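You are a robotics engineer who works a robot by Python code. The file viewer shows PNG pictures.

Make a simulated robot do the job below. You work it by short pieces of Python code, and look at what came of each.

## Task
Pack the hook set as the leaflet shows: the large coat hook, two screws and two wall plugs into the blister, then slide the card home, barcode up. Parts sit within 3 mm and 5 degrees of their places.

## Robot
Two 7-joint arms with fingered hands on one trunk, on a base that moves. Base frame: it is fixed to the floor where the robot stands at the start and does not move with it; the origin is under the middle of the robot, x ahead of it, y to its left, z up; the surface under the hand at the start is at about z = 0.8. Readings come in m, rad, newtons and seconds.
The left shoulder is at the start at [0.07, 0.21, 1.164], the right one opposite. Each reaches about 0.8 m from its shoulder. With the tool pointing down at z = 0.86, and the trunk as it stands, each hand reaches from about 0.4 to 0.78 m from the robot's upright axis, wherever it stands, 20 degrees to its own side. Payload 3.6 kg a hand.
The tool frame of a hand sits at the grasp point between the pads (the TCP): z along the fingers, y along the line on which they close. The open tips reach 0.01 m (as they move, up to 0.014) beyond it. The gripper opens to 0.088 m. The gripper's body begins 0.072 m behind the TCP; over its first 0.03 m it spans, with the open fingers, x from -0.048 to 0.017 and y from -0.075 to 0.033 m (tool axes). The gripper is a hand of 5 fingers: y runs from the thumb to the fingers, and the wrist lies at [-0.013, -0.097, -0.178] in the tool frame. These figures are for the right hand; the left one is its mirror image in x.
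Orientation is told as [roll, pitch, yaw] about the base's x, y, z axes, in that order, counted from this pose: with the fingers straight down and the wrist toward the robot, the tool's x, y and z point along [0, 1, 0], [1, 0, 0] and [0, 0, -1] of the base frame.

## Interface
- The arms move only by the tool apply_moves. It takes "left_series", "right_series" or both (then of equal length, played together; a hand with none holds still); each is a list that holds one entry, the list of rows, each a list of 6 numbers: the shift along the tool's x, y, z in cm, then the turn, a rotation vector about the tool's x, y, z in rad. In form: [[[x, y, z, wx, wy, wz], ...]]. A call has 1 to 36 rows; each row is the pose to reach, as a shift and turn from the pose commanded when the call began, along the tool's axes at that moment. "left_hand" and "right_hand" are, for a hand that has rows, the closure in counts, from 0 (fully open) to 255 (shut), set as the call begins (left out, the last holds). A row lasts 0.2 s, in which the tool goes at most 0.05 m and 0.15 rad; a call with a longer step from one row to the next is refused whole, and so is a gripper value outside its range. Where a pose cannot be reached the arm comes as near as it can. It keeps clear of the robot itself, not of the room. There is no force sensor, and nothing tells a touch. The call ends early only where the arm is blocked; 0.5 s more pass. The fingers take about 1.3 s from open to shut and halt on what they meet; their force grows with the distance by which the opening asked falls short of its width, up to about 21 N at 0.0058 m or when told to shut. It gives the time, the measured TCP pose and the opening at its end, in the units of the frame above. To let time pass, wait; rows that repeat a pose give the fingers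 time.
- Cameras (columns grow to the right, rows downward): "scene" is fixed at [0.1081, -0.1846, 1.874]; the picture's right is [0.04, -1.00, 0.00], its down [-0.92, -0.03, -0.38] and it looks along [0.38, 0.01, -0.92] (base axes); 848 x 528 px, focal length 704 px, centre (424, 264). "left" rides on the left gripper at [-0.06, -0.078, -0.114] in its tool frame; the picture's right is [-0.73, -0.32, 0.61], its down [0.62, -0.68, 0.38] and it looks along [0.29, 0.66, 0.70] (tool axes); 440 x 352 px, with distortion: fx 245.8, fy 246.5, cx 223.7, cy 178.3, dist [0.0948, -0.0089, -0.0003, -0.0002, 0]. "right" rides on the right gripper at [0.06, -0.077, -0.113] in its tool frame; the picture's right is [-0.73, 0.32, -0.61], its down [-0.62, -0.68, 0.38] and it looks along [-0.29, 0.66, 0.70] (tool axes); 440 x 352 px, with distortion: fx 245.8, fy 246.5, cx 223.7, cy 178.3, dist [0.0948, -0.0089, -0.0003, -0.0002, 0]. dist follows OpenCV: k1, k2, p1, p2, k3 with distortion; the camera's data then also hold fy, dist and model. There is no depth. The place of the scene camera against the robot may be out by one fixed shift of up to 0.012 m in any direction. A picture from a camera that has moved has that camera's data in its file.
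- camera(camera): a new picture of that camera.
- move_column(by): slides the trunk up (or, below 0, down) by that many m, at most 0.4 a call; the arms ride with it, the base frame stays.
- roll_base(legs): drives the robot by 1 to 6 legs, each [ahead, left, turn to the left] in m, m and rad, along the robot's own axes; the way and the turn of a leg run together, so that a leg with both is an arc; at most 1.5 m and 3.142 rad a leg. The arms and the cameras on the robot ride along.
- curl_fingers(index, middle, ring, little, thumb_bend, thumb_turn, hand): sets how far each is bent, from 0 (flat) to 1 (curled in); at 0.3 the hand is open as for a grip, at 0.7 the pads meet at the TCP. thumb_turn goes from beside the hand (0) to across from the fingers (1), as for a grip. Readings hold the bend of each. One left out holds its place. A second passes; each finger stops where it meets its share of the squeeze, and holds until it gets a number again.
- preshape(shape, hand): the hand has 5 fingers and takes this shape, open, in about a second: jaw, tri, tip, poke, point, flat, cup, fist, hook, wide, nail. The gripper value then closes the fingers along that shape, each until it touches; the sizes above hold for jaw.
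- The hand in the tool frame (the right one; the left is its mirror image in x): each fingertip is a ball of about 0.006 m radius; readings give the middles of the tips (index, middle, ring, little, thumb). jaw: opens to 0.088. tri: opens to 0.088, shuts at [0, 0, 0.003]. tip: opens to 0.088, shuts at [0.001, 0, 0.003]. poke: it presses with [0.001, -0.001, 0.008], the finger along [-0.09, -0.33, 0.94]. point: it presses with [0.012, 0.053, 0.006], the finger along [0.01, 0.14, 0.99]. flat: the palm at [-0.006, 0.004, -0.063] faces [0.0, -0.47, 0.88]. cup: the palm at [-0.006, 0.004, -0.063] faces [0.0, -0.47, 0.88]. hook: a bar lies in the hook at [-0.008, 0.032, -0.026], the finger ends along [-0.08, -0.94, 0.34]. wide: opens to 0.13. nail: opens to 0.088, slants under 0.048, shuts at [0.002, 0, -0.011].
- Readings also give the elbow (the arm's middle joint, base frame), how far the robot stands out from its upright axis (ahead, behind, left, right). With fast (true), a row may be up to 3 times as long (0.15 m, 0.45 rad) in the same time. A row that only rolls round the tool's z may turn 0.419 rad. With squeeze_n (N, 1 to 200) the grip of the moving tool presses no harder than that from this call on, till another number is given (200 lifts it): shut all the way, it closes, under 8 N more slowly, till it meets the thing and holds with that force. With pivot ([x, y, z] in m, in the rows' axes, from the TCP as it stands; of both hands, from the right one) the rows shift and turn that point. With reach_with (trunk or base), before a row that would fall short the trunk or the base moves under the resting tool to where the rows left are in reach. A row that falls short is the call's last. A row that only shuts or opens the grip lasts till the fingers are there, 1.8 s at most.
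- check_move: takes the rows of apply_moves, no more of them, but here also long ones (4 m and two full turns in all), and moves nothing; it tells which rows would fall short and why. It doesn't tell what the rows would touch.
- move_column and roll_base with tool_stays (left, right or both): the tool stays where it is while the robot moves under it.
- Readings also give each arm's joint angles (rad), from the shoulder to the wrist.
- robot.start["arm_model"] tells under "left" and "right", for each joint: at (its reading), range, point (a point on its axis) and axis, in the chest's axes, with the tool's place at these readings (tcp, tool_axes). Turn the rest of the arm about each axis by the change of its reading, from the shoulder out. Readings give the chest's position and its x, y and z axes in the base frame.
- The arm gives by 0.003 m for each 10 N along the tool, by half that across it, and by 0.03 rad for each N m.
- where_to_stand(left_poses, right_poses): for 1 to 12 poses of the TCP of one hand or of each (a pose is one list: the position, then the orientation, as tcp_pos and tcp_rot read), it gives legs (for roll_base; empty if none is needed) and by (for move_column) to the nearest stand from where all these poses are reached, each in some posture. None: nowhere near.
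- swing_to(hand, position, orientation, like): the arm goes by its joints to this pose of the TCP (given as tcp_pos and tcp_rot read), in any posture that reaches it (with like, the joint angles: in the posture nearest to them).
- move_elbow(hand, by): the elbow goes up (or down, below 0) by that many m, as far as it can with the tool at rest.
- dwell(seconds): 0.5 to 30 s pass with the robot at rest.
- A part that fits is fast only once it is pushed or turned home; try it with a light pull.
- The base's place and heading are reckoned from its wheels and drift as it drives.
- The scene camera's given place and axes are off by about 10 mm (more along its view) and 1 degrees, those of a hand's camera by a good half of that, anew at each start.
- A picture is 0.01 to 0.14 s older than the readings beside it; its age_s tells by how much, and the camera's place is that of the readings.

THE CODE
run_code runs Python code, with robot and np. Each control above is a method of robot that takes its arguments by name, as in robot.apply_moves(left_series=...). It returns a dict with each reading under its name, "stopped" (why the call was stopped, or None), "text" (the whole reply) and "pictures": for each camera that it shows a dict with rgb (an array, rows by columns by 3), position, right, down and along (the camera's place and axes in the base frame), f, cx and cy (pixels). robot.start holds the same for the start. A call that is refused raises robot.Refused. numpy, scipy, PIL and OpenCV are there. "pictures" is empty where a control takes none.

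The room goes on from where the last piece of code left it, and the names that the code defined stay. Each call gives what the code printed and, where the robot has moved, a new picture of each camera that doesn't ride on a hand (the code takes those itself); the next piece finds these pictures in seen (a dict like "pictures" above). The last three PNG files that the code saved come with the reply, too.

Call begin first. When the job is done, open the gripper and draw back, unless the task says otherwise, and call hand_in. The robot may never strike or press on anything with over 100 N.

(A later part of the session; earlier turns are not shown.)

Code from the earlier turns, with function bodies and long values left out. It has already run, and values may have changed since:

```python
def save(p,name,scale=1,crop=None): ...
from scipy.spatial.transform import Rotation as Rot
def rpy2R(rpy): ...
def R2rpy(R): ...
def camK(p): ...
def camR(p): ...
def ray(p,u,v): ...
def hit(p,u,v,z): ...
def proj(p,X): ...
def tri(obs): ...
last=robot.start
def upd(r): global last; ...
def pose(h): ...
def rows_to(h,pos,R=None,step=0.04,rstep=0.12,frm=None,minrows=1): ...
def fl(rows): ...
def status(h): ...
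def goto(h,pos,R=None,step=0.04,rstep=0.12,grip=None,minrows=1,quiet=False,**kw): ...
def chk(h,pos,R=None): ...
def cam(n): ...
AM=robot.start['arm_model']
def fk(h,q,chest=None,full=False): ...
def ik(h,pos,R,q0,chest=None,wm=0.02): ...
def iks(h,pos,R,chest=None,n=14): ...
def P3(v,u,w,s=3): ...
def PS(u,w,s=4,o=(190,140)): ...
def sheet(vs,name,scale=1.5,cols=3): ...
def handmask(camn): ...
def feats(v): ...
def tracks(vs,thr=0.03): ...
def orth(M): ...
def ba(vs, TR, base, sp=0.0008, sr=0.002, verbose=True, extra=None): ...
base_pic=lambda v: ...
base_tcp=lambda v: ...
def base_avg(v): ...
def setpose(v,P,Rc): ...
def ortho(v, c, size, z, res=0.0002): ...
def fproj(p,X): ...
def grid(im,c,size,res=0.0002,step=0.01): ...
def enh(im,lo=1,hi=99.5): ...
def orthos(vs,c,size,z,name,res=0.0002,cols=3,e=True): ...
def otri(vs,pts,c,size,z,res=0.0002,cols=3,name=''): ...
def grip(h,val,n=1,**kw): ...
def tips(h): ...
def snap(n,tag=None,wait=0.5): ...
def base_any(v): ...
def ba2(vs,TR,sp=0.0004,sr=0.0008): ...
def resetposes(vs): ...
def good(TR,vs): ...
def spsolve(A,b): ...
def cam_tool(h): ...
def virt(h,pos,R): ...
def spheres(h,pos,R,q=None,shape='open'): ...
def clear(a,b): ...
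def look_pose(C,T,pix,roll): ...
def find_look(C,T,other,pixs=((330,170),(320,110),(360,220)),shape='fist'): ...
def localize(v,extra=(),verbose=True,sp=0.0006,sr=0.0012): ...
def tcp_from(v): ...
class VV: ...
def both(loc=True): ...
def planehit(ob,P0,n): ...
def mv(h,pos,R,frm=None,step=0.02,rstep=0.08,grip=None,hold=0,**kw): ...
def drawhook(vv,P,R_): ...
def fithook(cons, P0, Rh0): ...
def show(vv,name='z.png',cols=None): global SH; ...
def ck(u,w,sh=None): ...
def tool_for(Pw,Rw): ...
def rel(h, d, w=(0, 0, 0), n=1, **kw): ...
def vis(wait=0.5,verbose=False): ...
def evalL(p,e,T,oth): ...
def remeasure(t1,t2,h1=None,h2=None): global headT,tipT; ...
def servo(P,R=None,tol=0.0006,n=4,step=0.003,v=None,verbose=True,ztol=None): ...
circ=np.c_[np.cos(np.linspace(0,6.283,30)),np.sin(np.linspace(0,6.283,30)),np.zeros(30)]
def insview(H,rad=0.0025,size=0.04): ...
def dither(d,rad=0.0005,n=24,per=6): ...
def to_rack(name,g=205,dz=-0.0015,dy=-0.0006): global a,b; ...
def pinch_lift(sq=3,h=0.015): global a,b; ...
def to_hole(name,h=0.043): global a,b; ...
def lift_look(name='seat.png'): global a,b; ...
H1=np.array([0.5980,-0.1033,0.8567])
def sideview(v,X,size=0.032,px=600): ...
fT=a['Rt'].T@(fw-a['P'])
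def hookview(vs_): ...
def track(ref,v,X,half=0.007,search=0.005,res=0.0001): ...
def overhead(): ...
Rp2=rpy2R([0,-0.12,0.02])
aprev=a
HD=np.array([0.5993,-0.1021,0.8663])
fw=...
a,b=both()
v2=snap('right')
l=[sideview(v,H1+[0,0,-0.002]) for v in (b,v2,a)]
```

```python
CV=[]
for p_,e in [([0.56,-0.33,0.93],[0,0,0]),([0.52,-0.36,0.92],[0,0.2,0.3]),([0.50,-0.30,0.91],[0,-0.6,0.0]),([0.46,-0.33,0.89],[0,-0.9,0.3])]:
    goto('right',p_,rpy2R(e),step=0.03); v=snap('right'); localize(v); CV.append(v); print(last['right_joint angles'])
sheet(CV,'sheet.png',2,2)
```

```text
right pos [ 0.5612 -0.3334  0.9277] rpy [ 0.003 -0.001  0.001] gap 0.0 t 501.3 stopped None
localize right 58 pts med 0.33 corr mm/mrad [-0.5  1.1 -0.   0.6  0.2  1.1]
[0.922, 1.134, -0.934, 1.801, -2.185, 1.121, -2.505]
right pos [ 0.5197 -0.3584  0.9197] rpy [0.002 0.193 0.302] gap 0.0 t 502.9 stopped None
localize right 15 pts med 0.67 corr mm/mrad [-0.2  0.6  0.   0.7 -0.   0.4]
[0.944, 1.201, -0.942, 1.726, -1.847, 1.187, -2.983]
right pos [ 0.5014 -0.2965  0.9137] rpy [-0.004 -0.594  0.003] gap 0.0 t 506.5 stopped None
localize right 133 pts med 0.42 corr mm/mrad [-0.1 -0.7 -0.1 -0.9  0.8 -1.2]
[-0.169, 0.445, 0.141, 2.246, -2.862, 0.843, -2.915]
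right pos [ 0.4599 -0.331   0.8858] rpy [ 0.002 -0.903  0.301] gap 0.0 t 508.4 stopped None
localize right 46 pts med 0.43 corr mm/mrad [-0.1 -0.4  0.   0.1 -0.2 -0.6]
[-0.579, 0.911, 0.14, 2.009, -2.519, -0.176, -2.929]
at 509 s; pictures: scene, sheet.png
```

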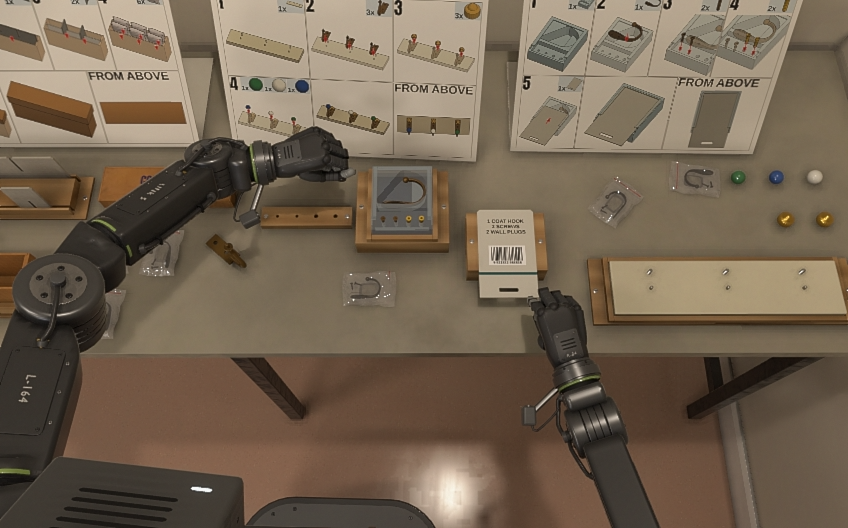

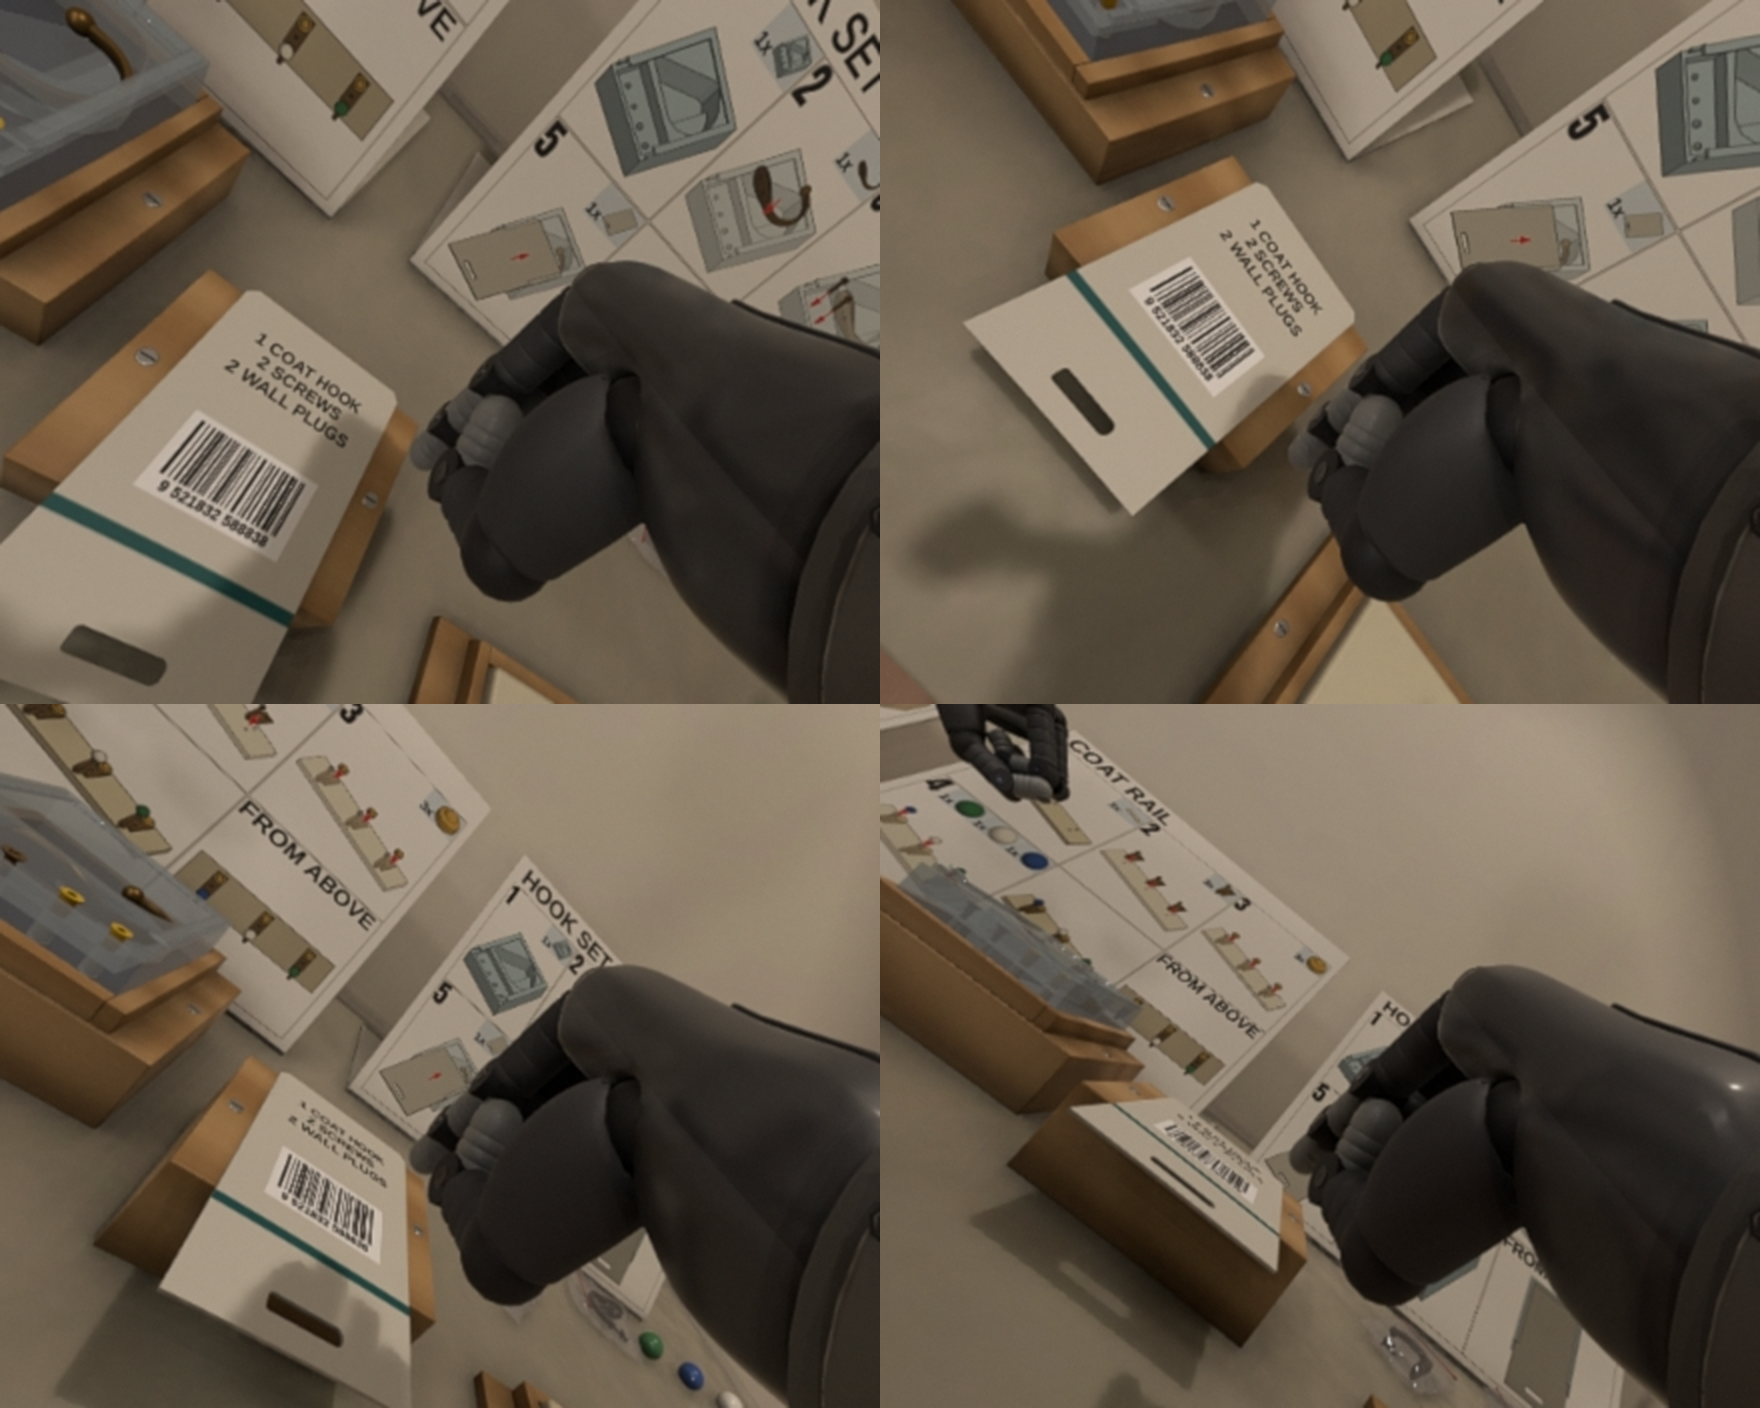

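```python
import inspect
status('right'); status('left')
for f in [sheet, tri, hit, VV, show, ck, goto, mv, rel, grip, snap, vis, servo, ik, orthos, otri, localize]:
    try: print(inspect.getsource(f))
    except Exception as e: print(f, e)
sheet(CV,'cv.png',scale=2,cols=2)
```

```text
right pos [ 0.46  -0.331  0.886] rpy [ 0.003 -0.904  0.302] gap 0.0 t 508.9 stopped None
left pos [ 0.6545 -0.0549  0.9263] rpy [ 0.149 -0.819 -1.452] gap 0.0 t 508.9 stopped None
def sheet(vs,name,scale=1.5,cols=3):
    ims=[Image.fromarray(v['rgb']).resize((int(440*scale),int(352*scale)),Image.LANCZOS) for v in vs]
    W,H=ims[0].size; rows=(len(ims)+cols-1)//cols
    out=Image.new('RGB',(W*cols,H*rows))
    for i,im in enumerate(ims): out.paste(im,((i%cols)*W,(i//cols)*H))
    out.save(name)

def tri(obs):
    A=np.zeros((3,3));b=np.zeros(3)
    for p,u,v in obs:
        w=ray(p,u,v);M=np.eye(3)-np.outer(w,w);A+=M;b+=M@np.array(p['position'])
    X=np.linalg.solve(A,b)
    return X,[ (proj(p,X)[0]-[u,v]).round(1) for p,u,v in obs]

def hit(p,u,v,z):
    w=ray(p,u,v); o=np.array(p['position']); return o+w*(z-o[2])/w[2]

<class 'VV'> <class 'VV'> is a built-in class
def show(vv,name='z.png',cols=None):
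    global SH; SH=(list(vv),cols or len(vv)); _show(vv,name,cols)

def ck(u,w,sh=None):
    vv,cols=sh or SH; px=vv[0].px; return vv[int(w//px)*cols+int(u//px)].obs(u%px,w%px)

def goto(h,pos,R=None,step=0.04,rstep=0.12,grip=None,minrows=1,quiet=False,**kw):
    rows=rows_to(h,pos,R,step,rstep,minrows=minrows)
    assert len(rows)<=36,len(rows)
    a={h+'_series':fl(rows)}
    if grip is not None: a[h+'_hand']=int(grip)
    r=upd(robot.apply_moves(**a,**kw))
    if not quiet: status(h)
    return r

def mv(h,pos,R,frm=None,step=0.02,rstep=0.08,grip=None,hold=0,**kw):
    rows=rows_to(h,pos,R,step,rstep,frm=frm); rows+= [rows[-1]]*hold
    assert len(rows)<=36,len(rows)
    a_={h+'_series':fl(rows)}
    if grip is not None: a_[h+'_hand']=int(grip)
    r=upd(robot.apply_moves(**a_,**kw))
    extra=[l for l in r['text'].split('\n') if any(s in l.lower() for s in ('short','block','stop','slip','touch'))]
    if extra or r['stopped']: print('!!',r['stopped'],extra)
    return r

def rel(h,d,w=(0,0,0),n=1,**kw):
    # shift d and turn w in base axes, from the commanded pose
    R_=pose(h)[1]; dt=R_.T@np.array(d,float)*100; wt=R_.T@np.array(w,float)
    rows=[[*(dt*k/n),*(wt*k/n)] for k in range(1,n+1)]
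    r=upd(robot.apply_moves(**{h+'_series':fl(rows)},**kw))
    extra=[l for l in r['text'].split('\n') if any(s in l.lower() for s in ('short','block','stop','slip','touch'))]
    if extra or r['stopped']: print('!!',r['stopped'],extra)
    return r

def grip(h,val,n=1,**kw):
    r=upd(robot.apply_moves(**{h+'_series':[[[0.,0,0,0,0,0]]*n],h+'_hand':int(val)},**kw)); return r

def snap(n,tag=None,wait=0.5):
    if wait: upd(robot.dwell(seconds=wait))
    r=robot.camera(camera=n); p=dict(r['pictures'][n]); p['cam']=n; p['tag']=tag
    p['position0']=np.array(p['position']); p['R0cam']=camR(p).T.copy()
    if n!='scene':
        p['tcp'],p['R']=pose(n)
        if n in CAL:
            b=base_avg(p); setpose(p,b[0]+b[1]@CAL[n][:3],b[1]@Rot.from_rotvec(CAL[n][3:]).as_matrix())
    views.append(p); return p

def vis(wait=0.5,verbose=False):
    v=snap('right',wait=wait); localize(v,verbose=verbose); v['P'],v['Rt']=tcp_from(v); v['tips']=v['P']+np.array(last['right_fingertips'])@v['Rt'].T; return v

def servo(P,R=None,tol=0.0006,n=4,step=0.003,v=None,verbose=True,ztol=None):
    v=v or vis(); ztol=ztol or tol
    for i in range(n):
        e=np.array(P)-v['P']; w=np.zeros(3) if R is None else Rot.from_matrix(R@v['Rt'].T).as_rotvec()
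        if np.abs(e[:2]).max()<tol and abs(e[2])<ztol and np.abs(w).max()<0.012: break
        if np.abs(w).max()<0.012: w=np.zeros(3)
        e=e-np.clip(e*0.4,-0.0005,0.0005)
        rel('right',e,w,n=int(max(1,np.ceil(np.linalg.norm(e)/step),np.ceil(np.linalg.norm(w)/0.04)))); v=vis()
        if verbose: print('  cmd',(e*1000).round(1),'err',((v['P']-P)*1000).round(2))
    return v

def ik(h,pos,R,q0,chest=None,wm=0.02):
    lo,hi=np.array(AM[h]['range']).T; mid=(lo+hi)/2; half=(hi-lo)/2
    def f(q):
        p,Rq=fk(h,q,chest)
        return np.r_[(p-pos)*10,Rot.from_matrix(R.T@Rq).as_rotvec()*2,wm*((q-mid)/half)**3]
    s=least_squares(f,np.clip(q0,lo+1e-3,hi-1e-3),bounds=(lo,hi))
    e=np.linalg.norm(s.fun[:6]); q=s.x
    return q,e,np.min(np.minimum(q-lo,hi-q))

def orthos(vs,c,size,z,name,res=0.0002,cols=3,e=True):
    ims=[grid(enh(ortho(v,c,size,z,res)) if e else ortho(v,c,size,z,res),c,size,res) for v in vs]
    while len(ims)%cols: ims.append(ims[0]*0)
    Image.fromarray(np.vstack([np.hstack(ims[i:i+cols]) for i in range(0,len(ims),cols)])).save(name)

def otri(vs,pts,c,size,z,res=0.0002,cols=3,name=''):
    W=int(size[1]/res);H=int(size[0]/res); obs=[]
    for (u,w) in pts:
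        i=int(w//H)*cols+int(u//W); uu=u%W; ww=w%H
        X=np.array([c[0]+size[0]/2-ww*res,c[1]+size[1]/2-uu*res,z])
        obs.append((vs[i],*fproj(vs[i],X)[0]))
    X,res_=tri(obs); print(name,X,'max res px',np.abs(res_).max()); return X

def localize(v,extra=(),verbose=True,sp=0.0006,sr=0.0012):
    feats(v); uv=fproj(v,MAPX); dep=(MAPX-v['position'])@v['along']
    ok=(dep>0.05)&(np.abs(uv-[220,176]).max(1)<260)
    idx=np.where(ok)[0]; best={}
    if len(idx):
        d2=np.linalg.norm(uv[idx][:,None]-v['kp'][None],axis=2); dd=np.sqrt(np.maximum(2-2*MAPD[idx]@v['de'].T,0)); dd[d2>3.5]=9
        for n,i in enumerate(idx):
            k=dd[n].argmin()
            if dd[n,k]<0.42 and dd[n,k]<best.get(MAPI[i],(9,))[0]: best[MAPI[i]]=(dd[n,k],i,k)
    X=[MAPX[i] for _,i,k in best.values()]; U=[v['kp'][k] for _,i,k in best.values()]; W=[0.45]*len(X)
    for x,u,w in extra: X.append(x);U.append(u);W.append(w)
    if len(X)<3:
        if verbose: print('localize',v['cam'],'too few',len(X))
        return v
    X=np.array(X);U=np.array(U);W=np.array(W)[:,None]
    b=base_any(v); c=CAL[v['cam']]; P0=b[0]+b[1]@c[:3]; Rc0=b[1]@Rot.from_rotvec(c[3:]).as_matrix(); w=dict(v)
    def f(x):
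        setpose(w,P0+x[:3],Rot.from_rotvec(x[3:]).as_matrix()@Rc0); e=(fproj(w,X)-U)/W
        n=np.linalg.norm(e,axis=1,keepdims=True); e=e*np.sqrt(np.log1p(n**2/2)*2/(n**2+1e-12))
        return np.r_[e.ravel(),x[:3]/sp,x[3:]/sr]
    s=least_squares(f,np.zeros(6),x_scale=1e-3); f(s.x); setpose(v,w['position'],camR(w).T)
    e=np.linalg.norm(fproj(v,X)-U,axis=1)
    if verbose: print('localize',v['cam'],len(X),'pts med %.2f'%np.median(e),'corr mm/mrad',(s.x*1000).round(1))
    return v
at 509 s; pictures: cv.png
```

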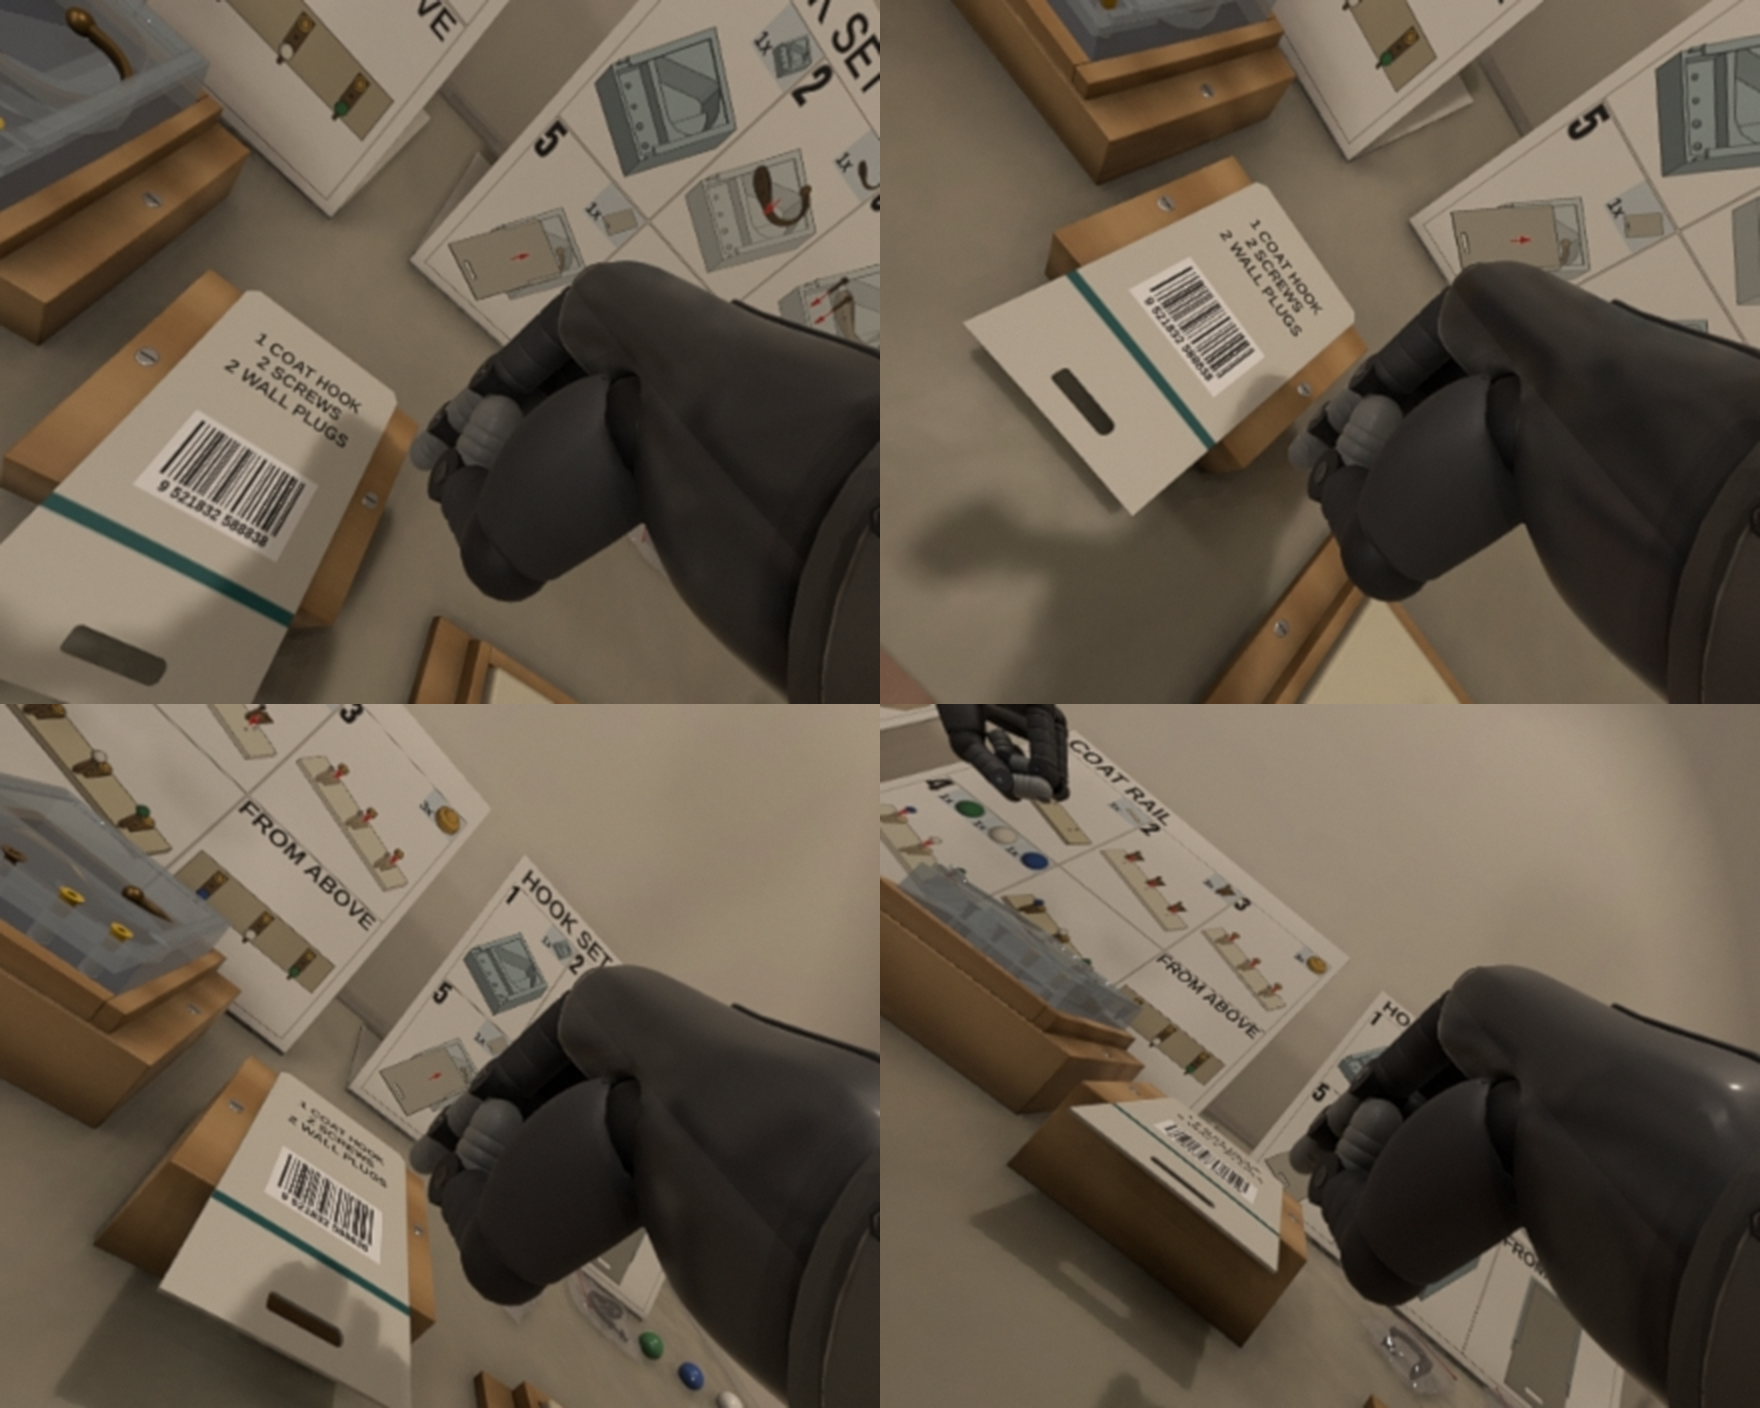

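```python
def sk(vs,U,W,scale=2,cols=2):
    w=440*scale;h=352*scale
    i=int(W//h)*cols+int(U//w)
    return (vs[i],(U%w+0.5)/scale-0.5,(W%h+0.5)/scale-0.5)
pts={'NL':[(963,321),(160,1288),(1070,1106)],'NR':[(1133,516),(1278,1271)],
'GL':[(45,499),(1070,275),(212,1193)],'GR':[(296,620),(1211,445),(409,1311)],
'FL1':[(246,291),(1255,182),(281,1073)],'FL2':[(258,290),(1266,186)],'FR2':[(395,391),(1353,312)],'FR1':[(397,403),(1353,323)],
'blkFL':[(211,269),(1229,156),(250,1057)],'blkNL':[(4,456),(1052,234),(169,1161)],'blkNLb':[(94,1243),(1007,1164)],'blkNRb':[(1243,1346),(1233,472),(328,626)]}
CP={}
for k,p in pts.items():
    X,r=tri([sk(CV,*q) for q in p]); CP[k]=X; print(k,X.round(4),np.abs(r).max())
print(np.linalg.norm(CP['NL']-CP['NR']),np.linalg.norm(CP['GL']-CP['GR']))
orthos(CV[:3],(0.555,-0.30),(0.18,0.14),0.8415,'o.png',res=0.00025,cols=3,e=False)
```

```text
NL [ 0.4778 -0.2566  0.8462] 1.4
NR [ 0.4801 -0.3469  0.8461] 0.5
GL [ 0.5166 -0.2557  0.846 ] 0.6
GR [ 0.5196 -0.3455  0.8467] 1.6
FL1 [ 0.6221 -0.2528  0.8461] 0.4
FL2 [ 0.6286 -0.2559  0.8439] 0.4
FR2 [ 0.6292 -0.338   0.8463] 0.5
FR1 [ 0.6255 -0.3428  0.8448] 0.2
blkFL [ 0.6205 -0.2356  0.8438] 1.1
blkNL [ 0.5218 -0.2384  0.8439] 0.3
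blkNLb [ 0.5233 -0.2384  0.7999] 0.0
blkNRb [ 0.5342 -0.3709  0.8005] 7.8
0.0902770632627349 0.08987851979355632
at 509 s; pictures: o.png
```

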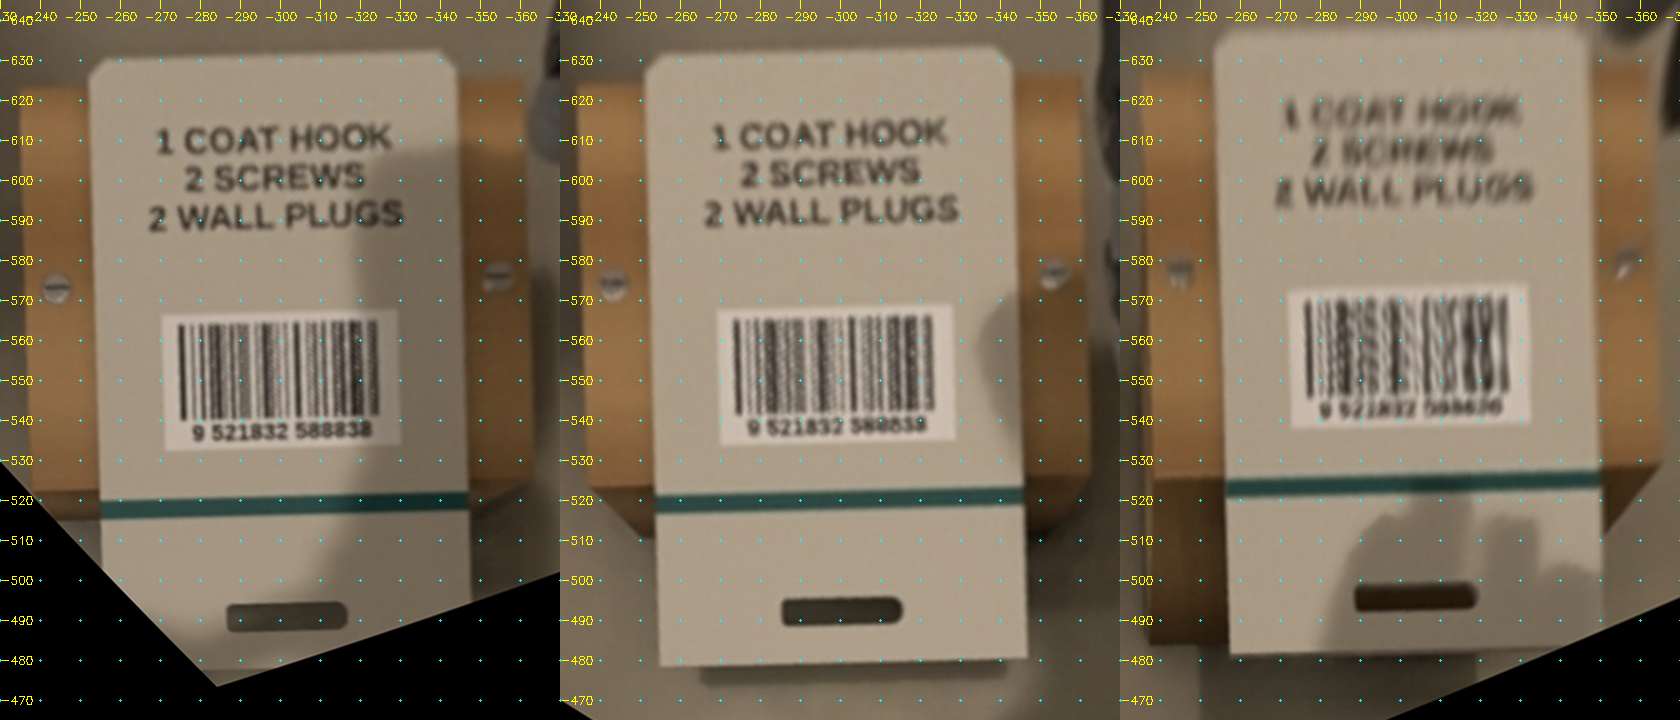

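```python
orthos(CV[:3],(0.555,-0.30),(0.18,0.14),0.846,'o.png',res=0.00025,cols=3,e=False)
vv=[VV(CV[3],np.array([0.48,-0.30,0.845]),0.12,800),VV(CV[3],np.array([0.585,-0.133,0.865]),0.13,800)]
show(vv,'z.png')
```

```text
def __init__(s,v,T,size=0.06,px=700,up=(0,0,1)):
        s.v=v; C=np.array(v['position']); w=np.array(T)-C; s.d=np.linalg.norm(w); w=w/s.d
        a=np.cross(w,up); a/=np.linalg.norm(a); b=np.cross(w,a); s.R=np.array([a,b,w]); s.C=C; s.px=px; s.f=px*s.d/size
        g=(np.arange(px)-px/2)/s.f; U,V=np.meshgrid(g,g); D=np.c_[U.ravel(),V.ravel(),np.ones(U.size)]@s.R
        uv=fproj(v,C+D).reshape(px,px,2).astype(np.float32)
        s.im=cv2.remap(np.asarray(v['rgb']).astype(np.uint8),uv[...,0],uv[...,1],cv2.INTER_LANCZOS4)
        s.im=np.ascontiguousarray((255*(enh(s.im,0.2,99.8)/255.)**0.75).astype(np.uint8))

at 509 s; pictures: o.png, z.png
```

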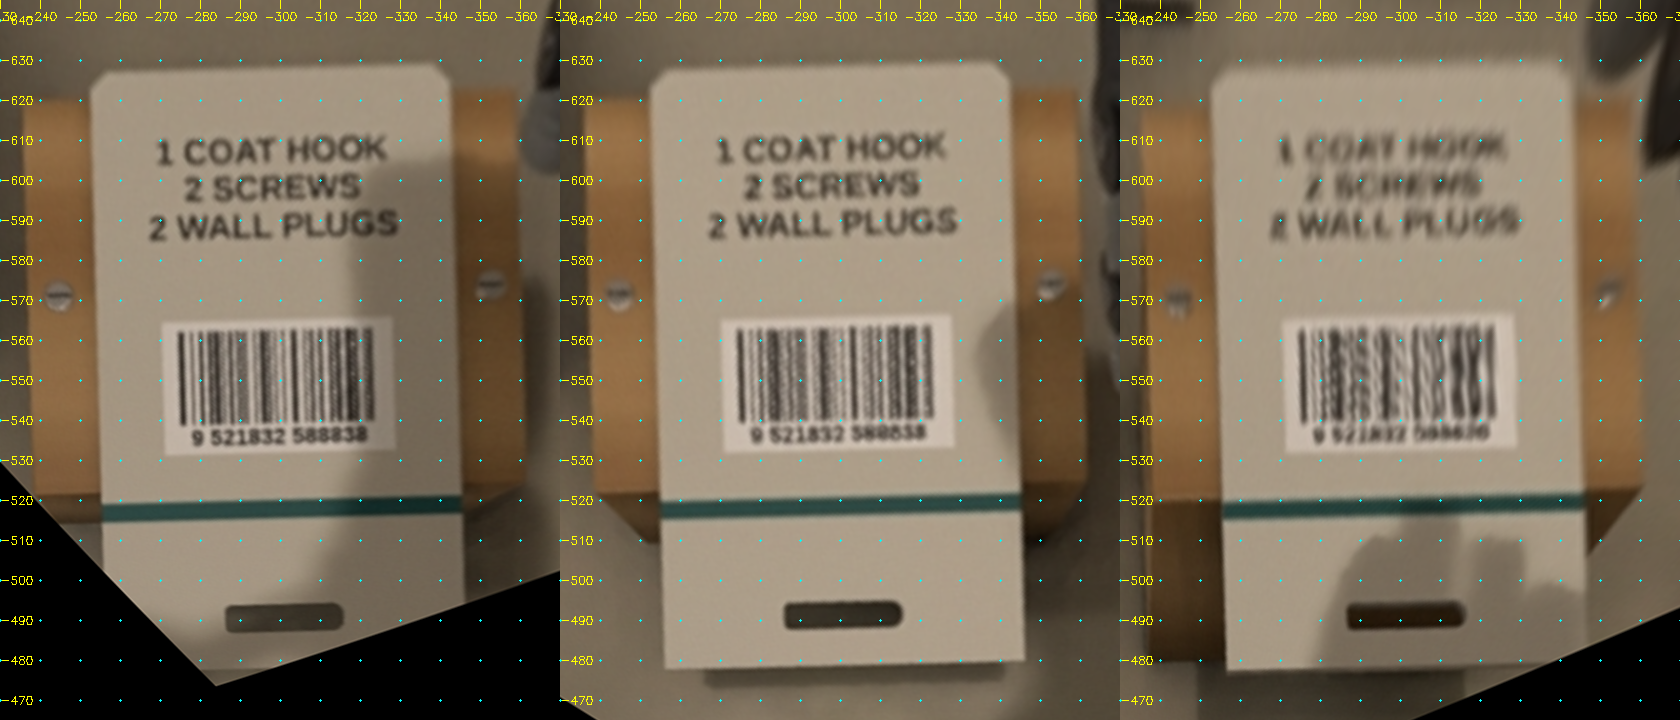

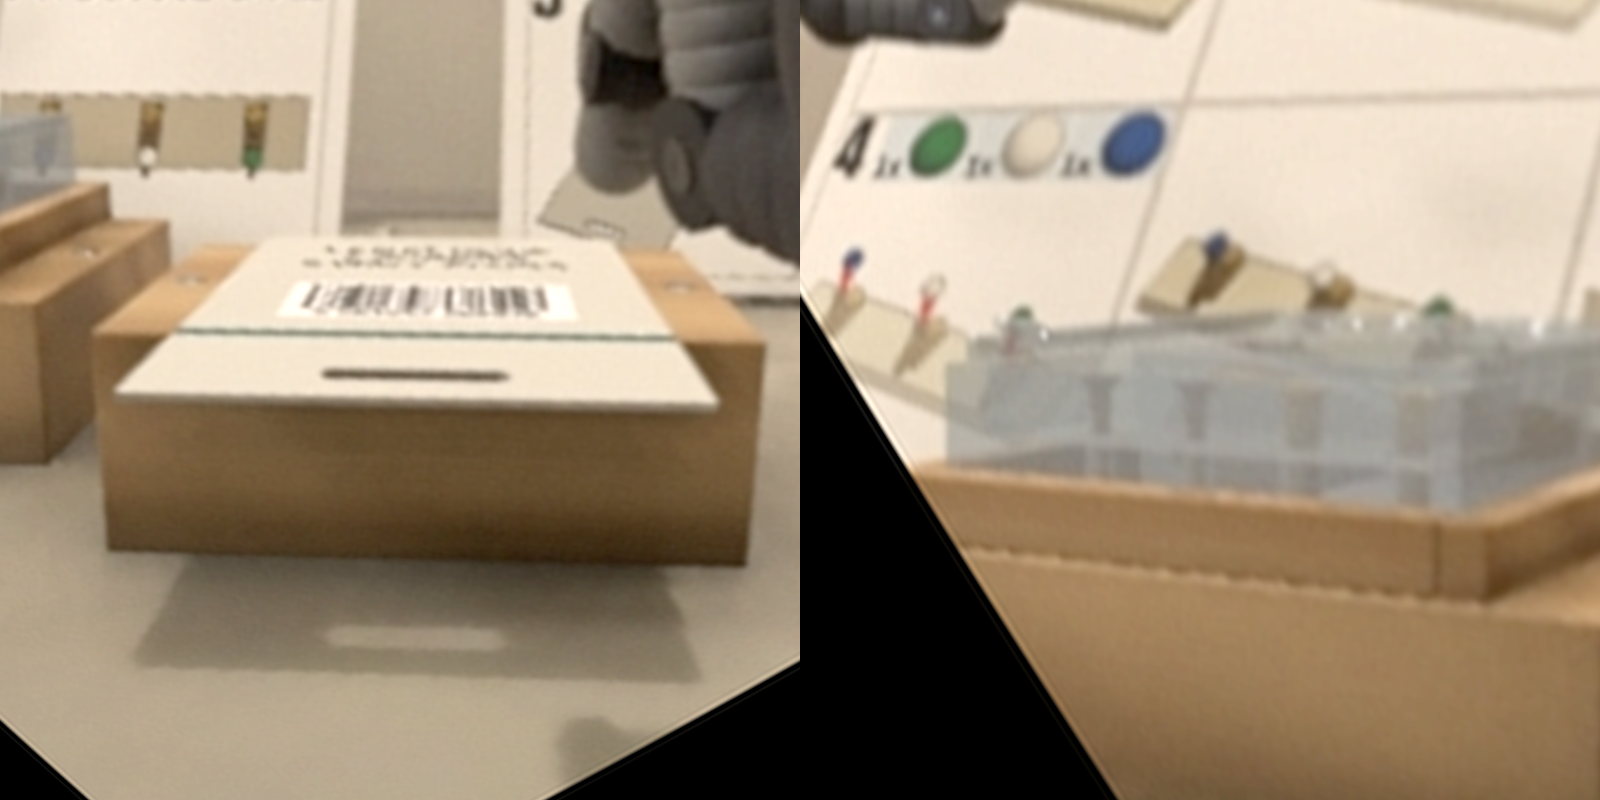

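```python
def Rup(p,yaw=0.0,roll=0.0):
    # thumb up, fingers below; p = pitch down
    z=np.array([np.cos(p),0,-np.sin(p)]); y=np.array([-np.sin(p),0,-np.cos(p)]); x=np.cross(y,z)
    return Rot.from_rotvec([0,0,yaw]).as_matrix()@Rot.from_rotvec([roll,0,0]).as_matrix()@np.c_[x,y,z]
print(np.array(AM['right']['range']))
print({k:v for k,v in last.items() if k not in ('text','pictures')})
for pos,p,yaw in [((0.503,-0.301,0.845),0.2,0.023),((0.455,-0.137,0.875),0.0,0.023),((0.56,-0.134,0.87),0.0,0.023),((0.455,-0.137,0.875),0.0,0.4)]:
    print(pos,p,yaw,R2rpy(Rup(p,yaw))); iks('right',pos,Rup(p,yaw),n=20)
```

```text
[[-1.1519  2.9671]
 [-0.4014  2.5656]
 [-2.5656  2.5656]
 [ 0.0349  2.5133]
 [-2.8623  2.8623]
 [-1.4137  1.4137]
 [-3.002   3.002 ]]
{'stopped': None, 'clock': 508.9, 'left_tcp_pos': [0.6545, -0.0549, 0.9263], 'left_tcp_rot': [0.149, -0.819, -1.452], 'left_finger_gap': 0.0, 'left_shape': 'fist', 'left_bend': [1.0, 1.0, 1.0, 1.0, 0.86, 0.85], 'left_fingertips': [[-0.0051, -0.0042, -0.0492], [0.0081, -0.006, -0.0483], [0.021, -0.0079, -0.0528], [0.0313, -0.0078, -0.0559], [-0.0155, 0.0155, -0.016]], 'left_joint angles': [1.339, 0.213, -1.866, 0.719, 0.344, 0.84, 1.018], 'left_elbow': [0.3641, 0.2473, 1.0868], 'right_tcp_pos': [0.46, -0.331, 0.886], 'right_tcp_rot': [0.003, -0.904, 0.302], 'right_finger_gap': 0.0, 'right_shape': 'poke', 'right_bend': [0.71, 0.93, 0.95, 0.96, 1.0, 1.0], 'right_fingertips': [[0.0019, 0.0008, 0.0032], [-0.0078, -0.003, -0.0393], [-0.0207, -0.0056, -0.0459], [-0.0305, -0.0069, -0.0519], [0.0055, -0.0023, -0.0337]], 'right_joint angles': [-0.579, 0.911, 0.14, 2.009, -2.519, -0.176, -2.929], 'right_elbow': [-0.0075, -0.4544, 0.998], 'trunk travel left (down, up)': [-0.702, 0.238], 'robot x, y, heading': [0.0004, 0.0019, 0.006], 'stands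 out': [0.692, 0.267, 0.32, 0.53], 'chest position': [0.003, -0.0024, 1.166], 'chest axes': [[1.0, 0.0, -0.0024], [0.0, 1.0, 0.0011], [0.0024, -0.0011, 1.0]]}
(0.503, -0.301, 0.845) 0.2 0.023 [ 0.      1.3708 -3.1186]
   [ 0.81  1.24 -1.39  2.11  0.34 -0.89 -1.86] margin 0.40 elbow [ 0.16 -0.49  1.08]
   [ 0.3   1.14 -0.78  2.11 -2.76  0.97  1.02] margin 0.10 elbow [ 0.13 -0.48  1.03]
   [-0.02 -0.02  0.29  2.11  0.2  -1.38  2.86] margin 0.03 elbow [ 0.09 -0.21  0.86]
solution.py:74: UserWarning: Gimbal lock detected. Setting third angle to zero since it is not possible to uniquely determine all angles.
(0.455, -0.137, 0.875) 0.0 0.023 [3.1186 1.5708 0.    ]
   [-0.06  0.41 -0.6   2.31 -0.29 -1.29 -2.42] margin 0.12 elbow [ 0.08 -0.32  0.88]
   [-0.23  0.09 -0.37  2.31  2.83  1.18  0.35] margin 0.03 elbow [ 0.03 -0.23  0.86]
   [-0.35 -0.33 -0.17  2.31 -0.27 -1.05  3.  ] margin 0.00 elbow [-0.   -0.11  0.88]
(0.56, -0.134, 0.87) 0.0 0.023 [3.1186 1.5708 0.    ]
   [ 0.96  0.72 -1.53  1.97  0.07 -1.23 -1.64] margin 0.18 elbow [ 0.28 -0.39  1.02]
   [ 0.02 -0.35 -0.04  1.97 -0.26 -1.05  3.  ] margin 0.00 elbow [ 0.1  -0.11  0.88]
(0.455, -0.137, 0.875) 0.0 0.4 [2.7416 1.5708 0.    ]
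   [ 0.68  1.05 -1.4   2.32 -0.03 -0.95 -1.9 ] margin 0.19 elbow [ 0.19 -0.46  1.03]
   [-0.28 -0.03 -0.05  2.33  0.28 -1.18  2.78] margin 0.19 elbow [ 0.01 -0.2   0.86]
   [-0.27  0.04 -0.09  2.32 -2.86  1.16 -0.29] margin 0.00 elbow [ 0.02 -0.22  0.86]
at 509 s; pictures: none, as the robot has not moved
```

```python
import warnings; warnings.filterwarnings('ignore')
goto('right',[0.47,-0.34,1.02],rpy2R([0,-0.7,0.3]),step=0.025)
q0=np.array(last['right_joint angles']); print(q0)
YH=0.33
Pt=np.array([0.47,-0.33,0.99]); Rt_=Rup(0.25,0.023+YH)
q1,e,m=ik('right',Pt,Rt_,np.array([0.8,1.2,-1.4,2.1,0.3,-0.9,-1.86])); print(q1.round(2),e,m,R2rpy(Rt_))
for t in np.linspace(0,1,9):
    q=q0+(q1-q0)*t; p,R_=fk('right',q); sp=spheres('right',p,R_,q,'fist')
    print(round(t,2),p.round(3),'zmin %.3f xmax %.3f'%(min(c[2]-r for c,r in sp),max(c[0]+r for c,r in sp)))
for pos,p in [((0.44,-0.32,0.85),0.2),((0.503,-0.301,0.845),0.2),((0.503,-0.301,0.90),0.0),((0.45,-0.137,0.88),0.0),((0.56,-0.134,0.87),0.0)]:
    q,e,m=ik('right',np.array(pos),Rup(p,0.023+YH),q1); print(pos,q.round(2),'%.3f %.2f'%(e,m),fk('right',q,None,True)[2][3].round(2))
```

```text
right pos [ 0.4693 -0.3401  1.022 ] rpy [ 0.003 -0.696  0.294] gap 0.0 t 510.7 stopped None
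[-0.778  1.173  0.705  2.279 -2.227  0.349 -2.763]
[-0.23  2.2  -0.28  2.28  0.89 -0.2  -2.06] 0.0002245073218173509 0.23368431716528137 [-0.      1.3208 -2.7886]
0.0 [ 0.468 -0.342  1.024] zmin 1.015 xmax 0.502
0.12 [ 0.459 -0.269  1.028] zmin 1.019 xmax 0.507
0.25 [ 0.446 -0.219  1.039] zmin 1.021 xmax 0.507
0.38 [ 0.441 -0.19   1.05 ] zmin 1.022 xmax 0.505
0.5 [ 0.447 -0.182  1.054] zmin 1.004 xmax 0.504
0.62 [ 0.461 -0.191  1.047] zmin 0.983 xmax 0.500
0.75 [ 0.475 -0.22   1.03 ] zmin 0.961 xmax 0.491
0.88 [ 0.481 -0.268  1.008] zmin 0.943 xmax 0.478
1.0 [ 0.47 -0.33  0.99] zmin 0.934 xmax 0.465
(0.44, -0.32, 0.85) [ 0.45  1.53 -1.14  2.2   0.42 -0.47 -2.19] 0.000 0.32 [ 0.1  -0.52  1.14]
(0.503, -0.301, 0.845) [ 0.96  1.34 -1.55  2.03  0.59 -0.52 -2.3 ] 0.000 0.48 [ 0.15 -0.5   1.11]
(0.503, -0.301, 0.9) [-0.96  2.06  0.13  2.13 -0.53 -0.49 -0.88] 0.000 0.20 [ 0.21 -0.48  1.23]
(0.45, -0.137, 0.88) [ 0.64  1.03 -1.36  2.36 -0.04 -1.04 -1.89] 0.000 0.16 [ 0.18 -0.46  1.02]
(0.56, -0.134, 0.87) [-1.15  2.57  0.43  2.06 -0.09 -0.6  -0.84] 0.428 0.00 [ 0.32 -0.37  1.25]
at 511 s; pictures: scene
```

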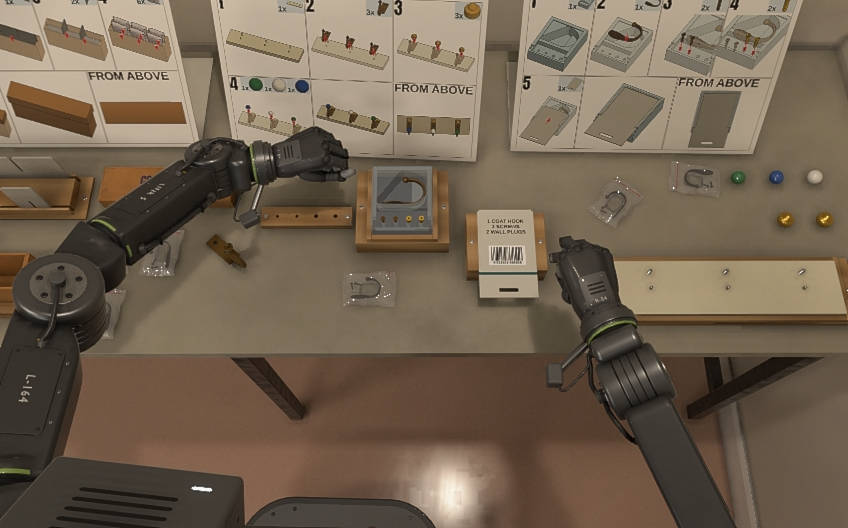

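```python
Pt=np.array([0.47,-0.32,0.97]); Rt_=Rup(0.25,0.023+YH)
r=upd(robot.swing_to(hand='right',position=Pt.tolist(),orientation=[float(a) for a in R2rpy(Rt_)],like=[0.6,1.5,-1.2,2.2,0.5,-0.4,-2.2]))
status('right'); print(last['right_joint angles'],last['right_elbow'],last['chest position'])
r=upd(robot.preshape(shape='tri',hand='right')); tips('right')
grip('right',205,squeeze_n=12); tips('right')
a=snap('right'); b=snap('left',wait=0); sheet([a,b],'s.png',scale=2,cols=2); status('left')
```

```text
right pos [ 0.4705 -0.3194  0.9695] rpy [ 0.005  1.32  -2.783] gap 0.0 t 514.5 stopped None
[0.264, 1.662, -0.522, 2.295, 1.124, -0.705, -2.602] [0.0908, -0.5176, 1.1861] [0.0037, -0.0014, 1.165]
right tri gap 0.08 bend [0.35, 0.33, 0.95, 0.96, 0.35, 0.98] 
    [[5.9, 42.2, 4.4], [-7.7, 47.2, 2.6], [-20.7, -5.6, -45.9], [-30.5, -6.9, -51.9], [0.2, -47.1, 2.1]]
right tri gap 0.0163 bend [0.62, 0.62, 0.95, 0.96, 0.63, 1.0] 
    [[7.2, 13.5, 2.8], [-6.8, 14.1, 4.1], [-20.7, -5.6, -45.9], [-30.5, -6.9, -51.9], [-0.4, -15.2, 2.8]]
left pos [ 0.6547 -0.055   0.9263] rpy [ 0.149 -0.819 -1.452] gap 0.0 t 518.5 stopped None
at 519 s; pictures: scene, s.png
```

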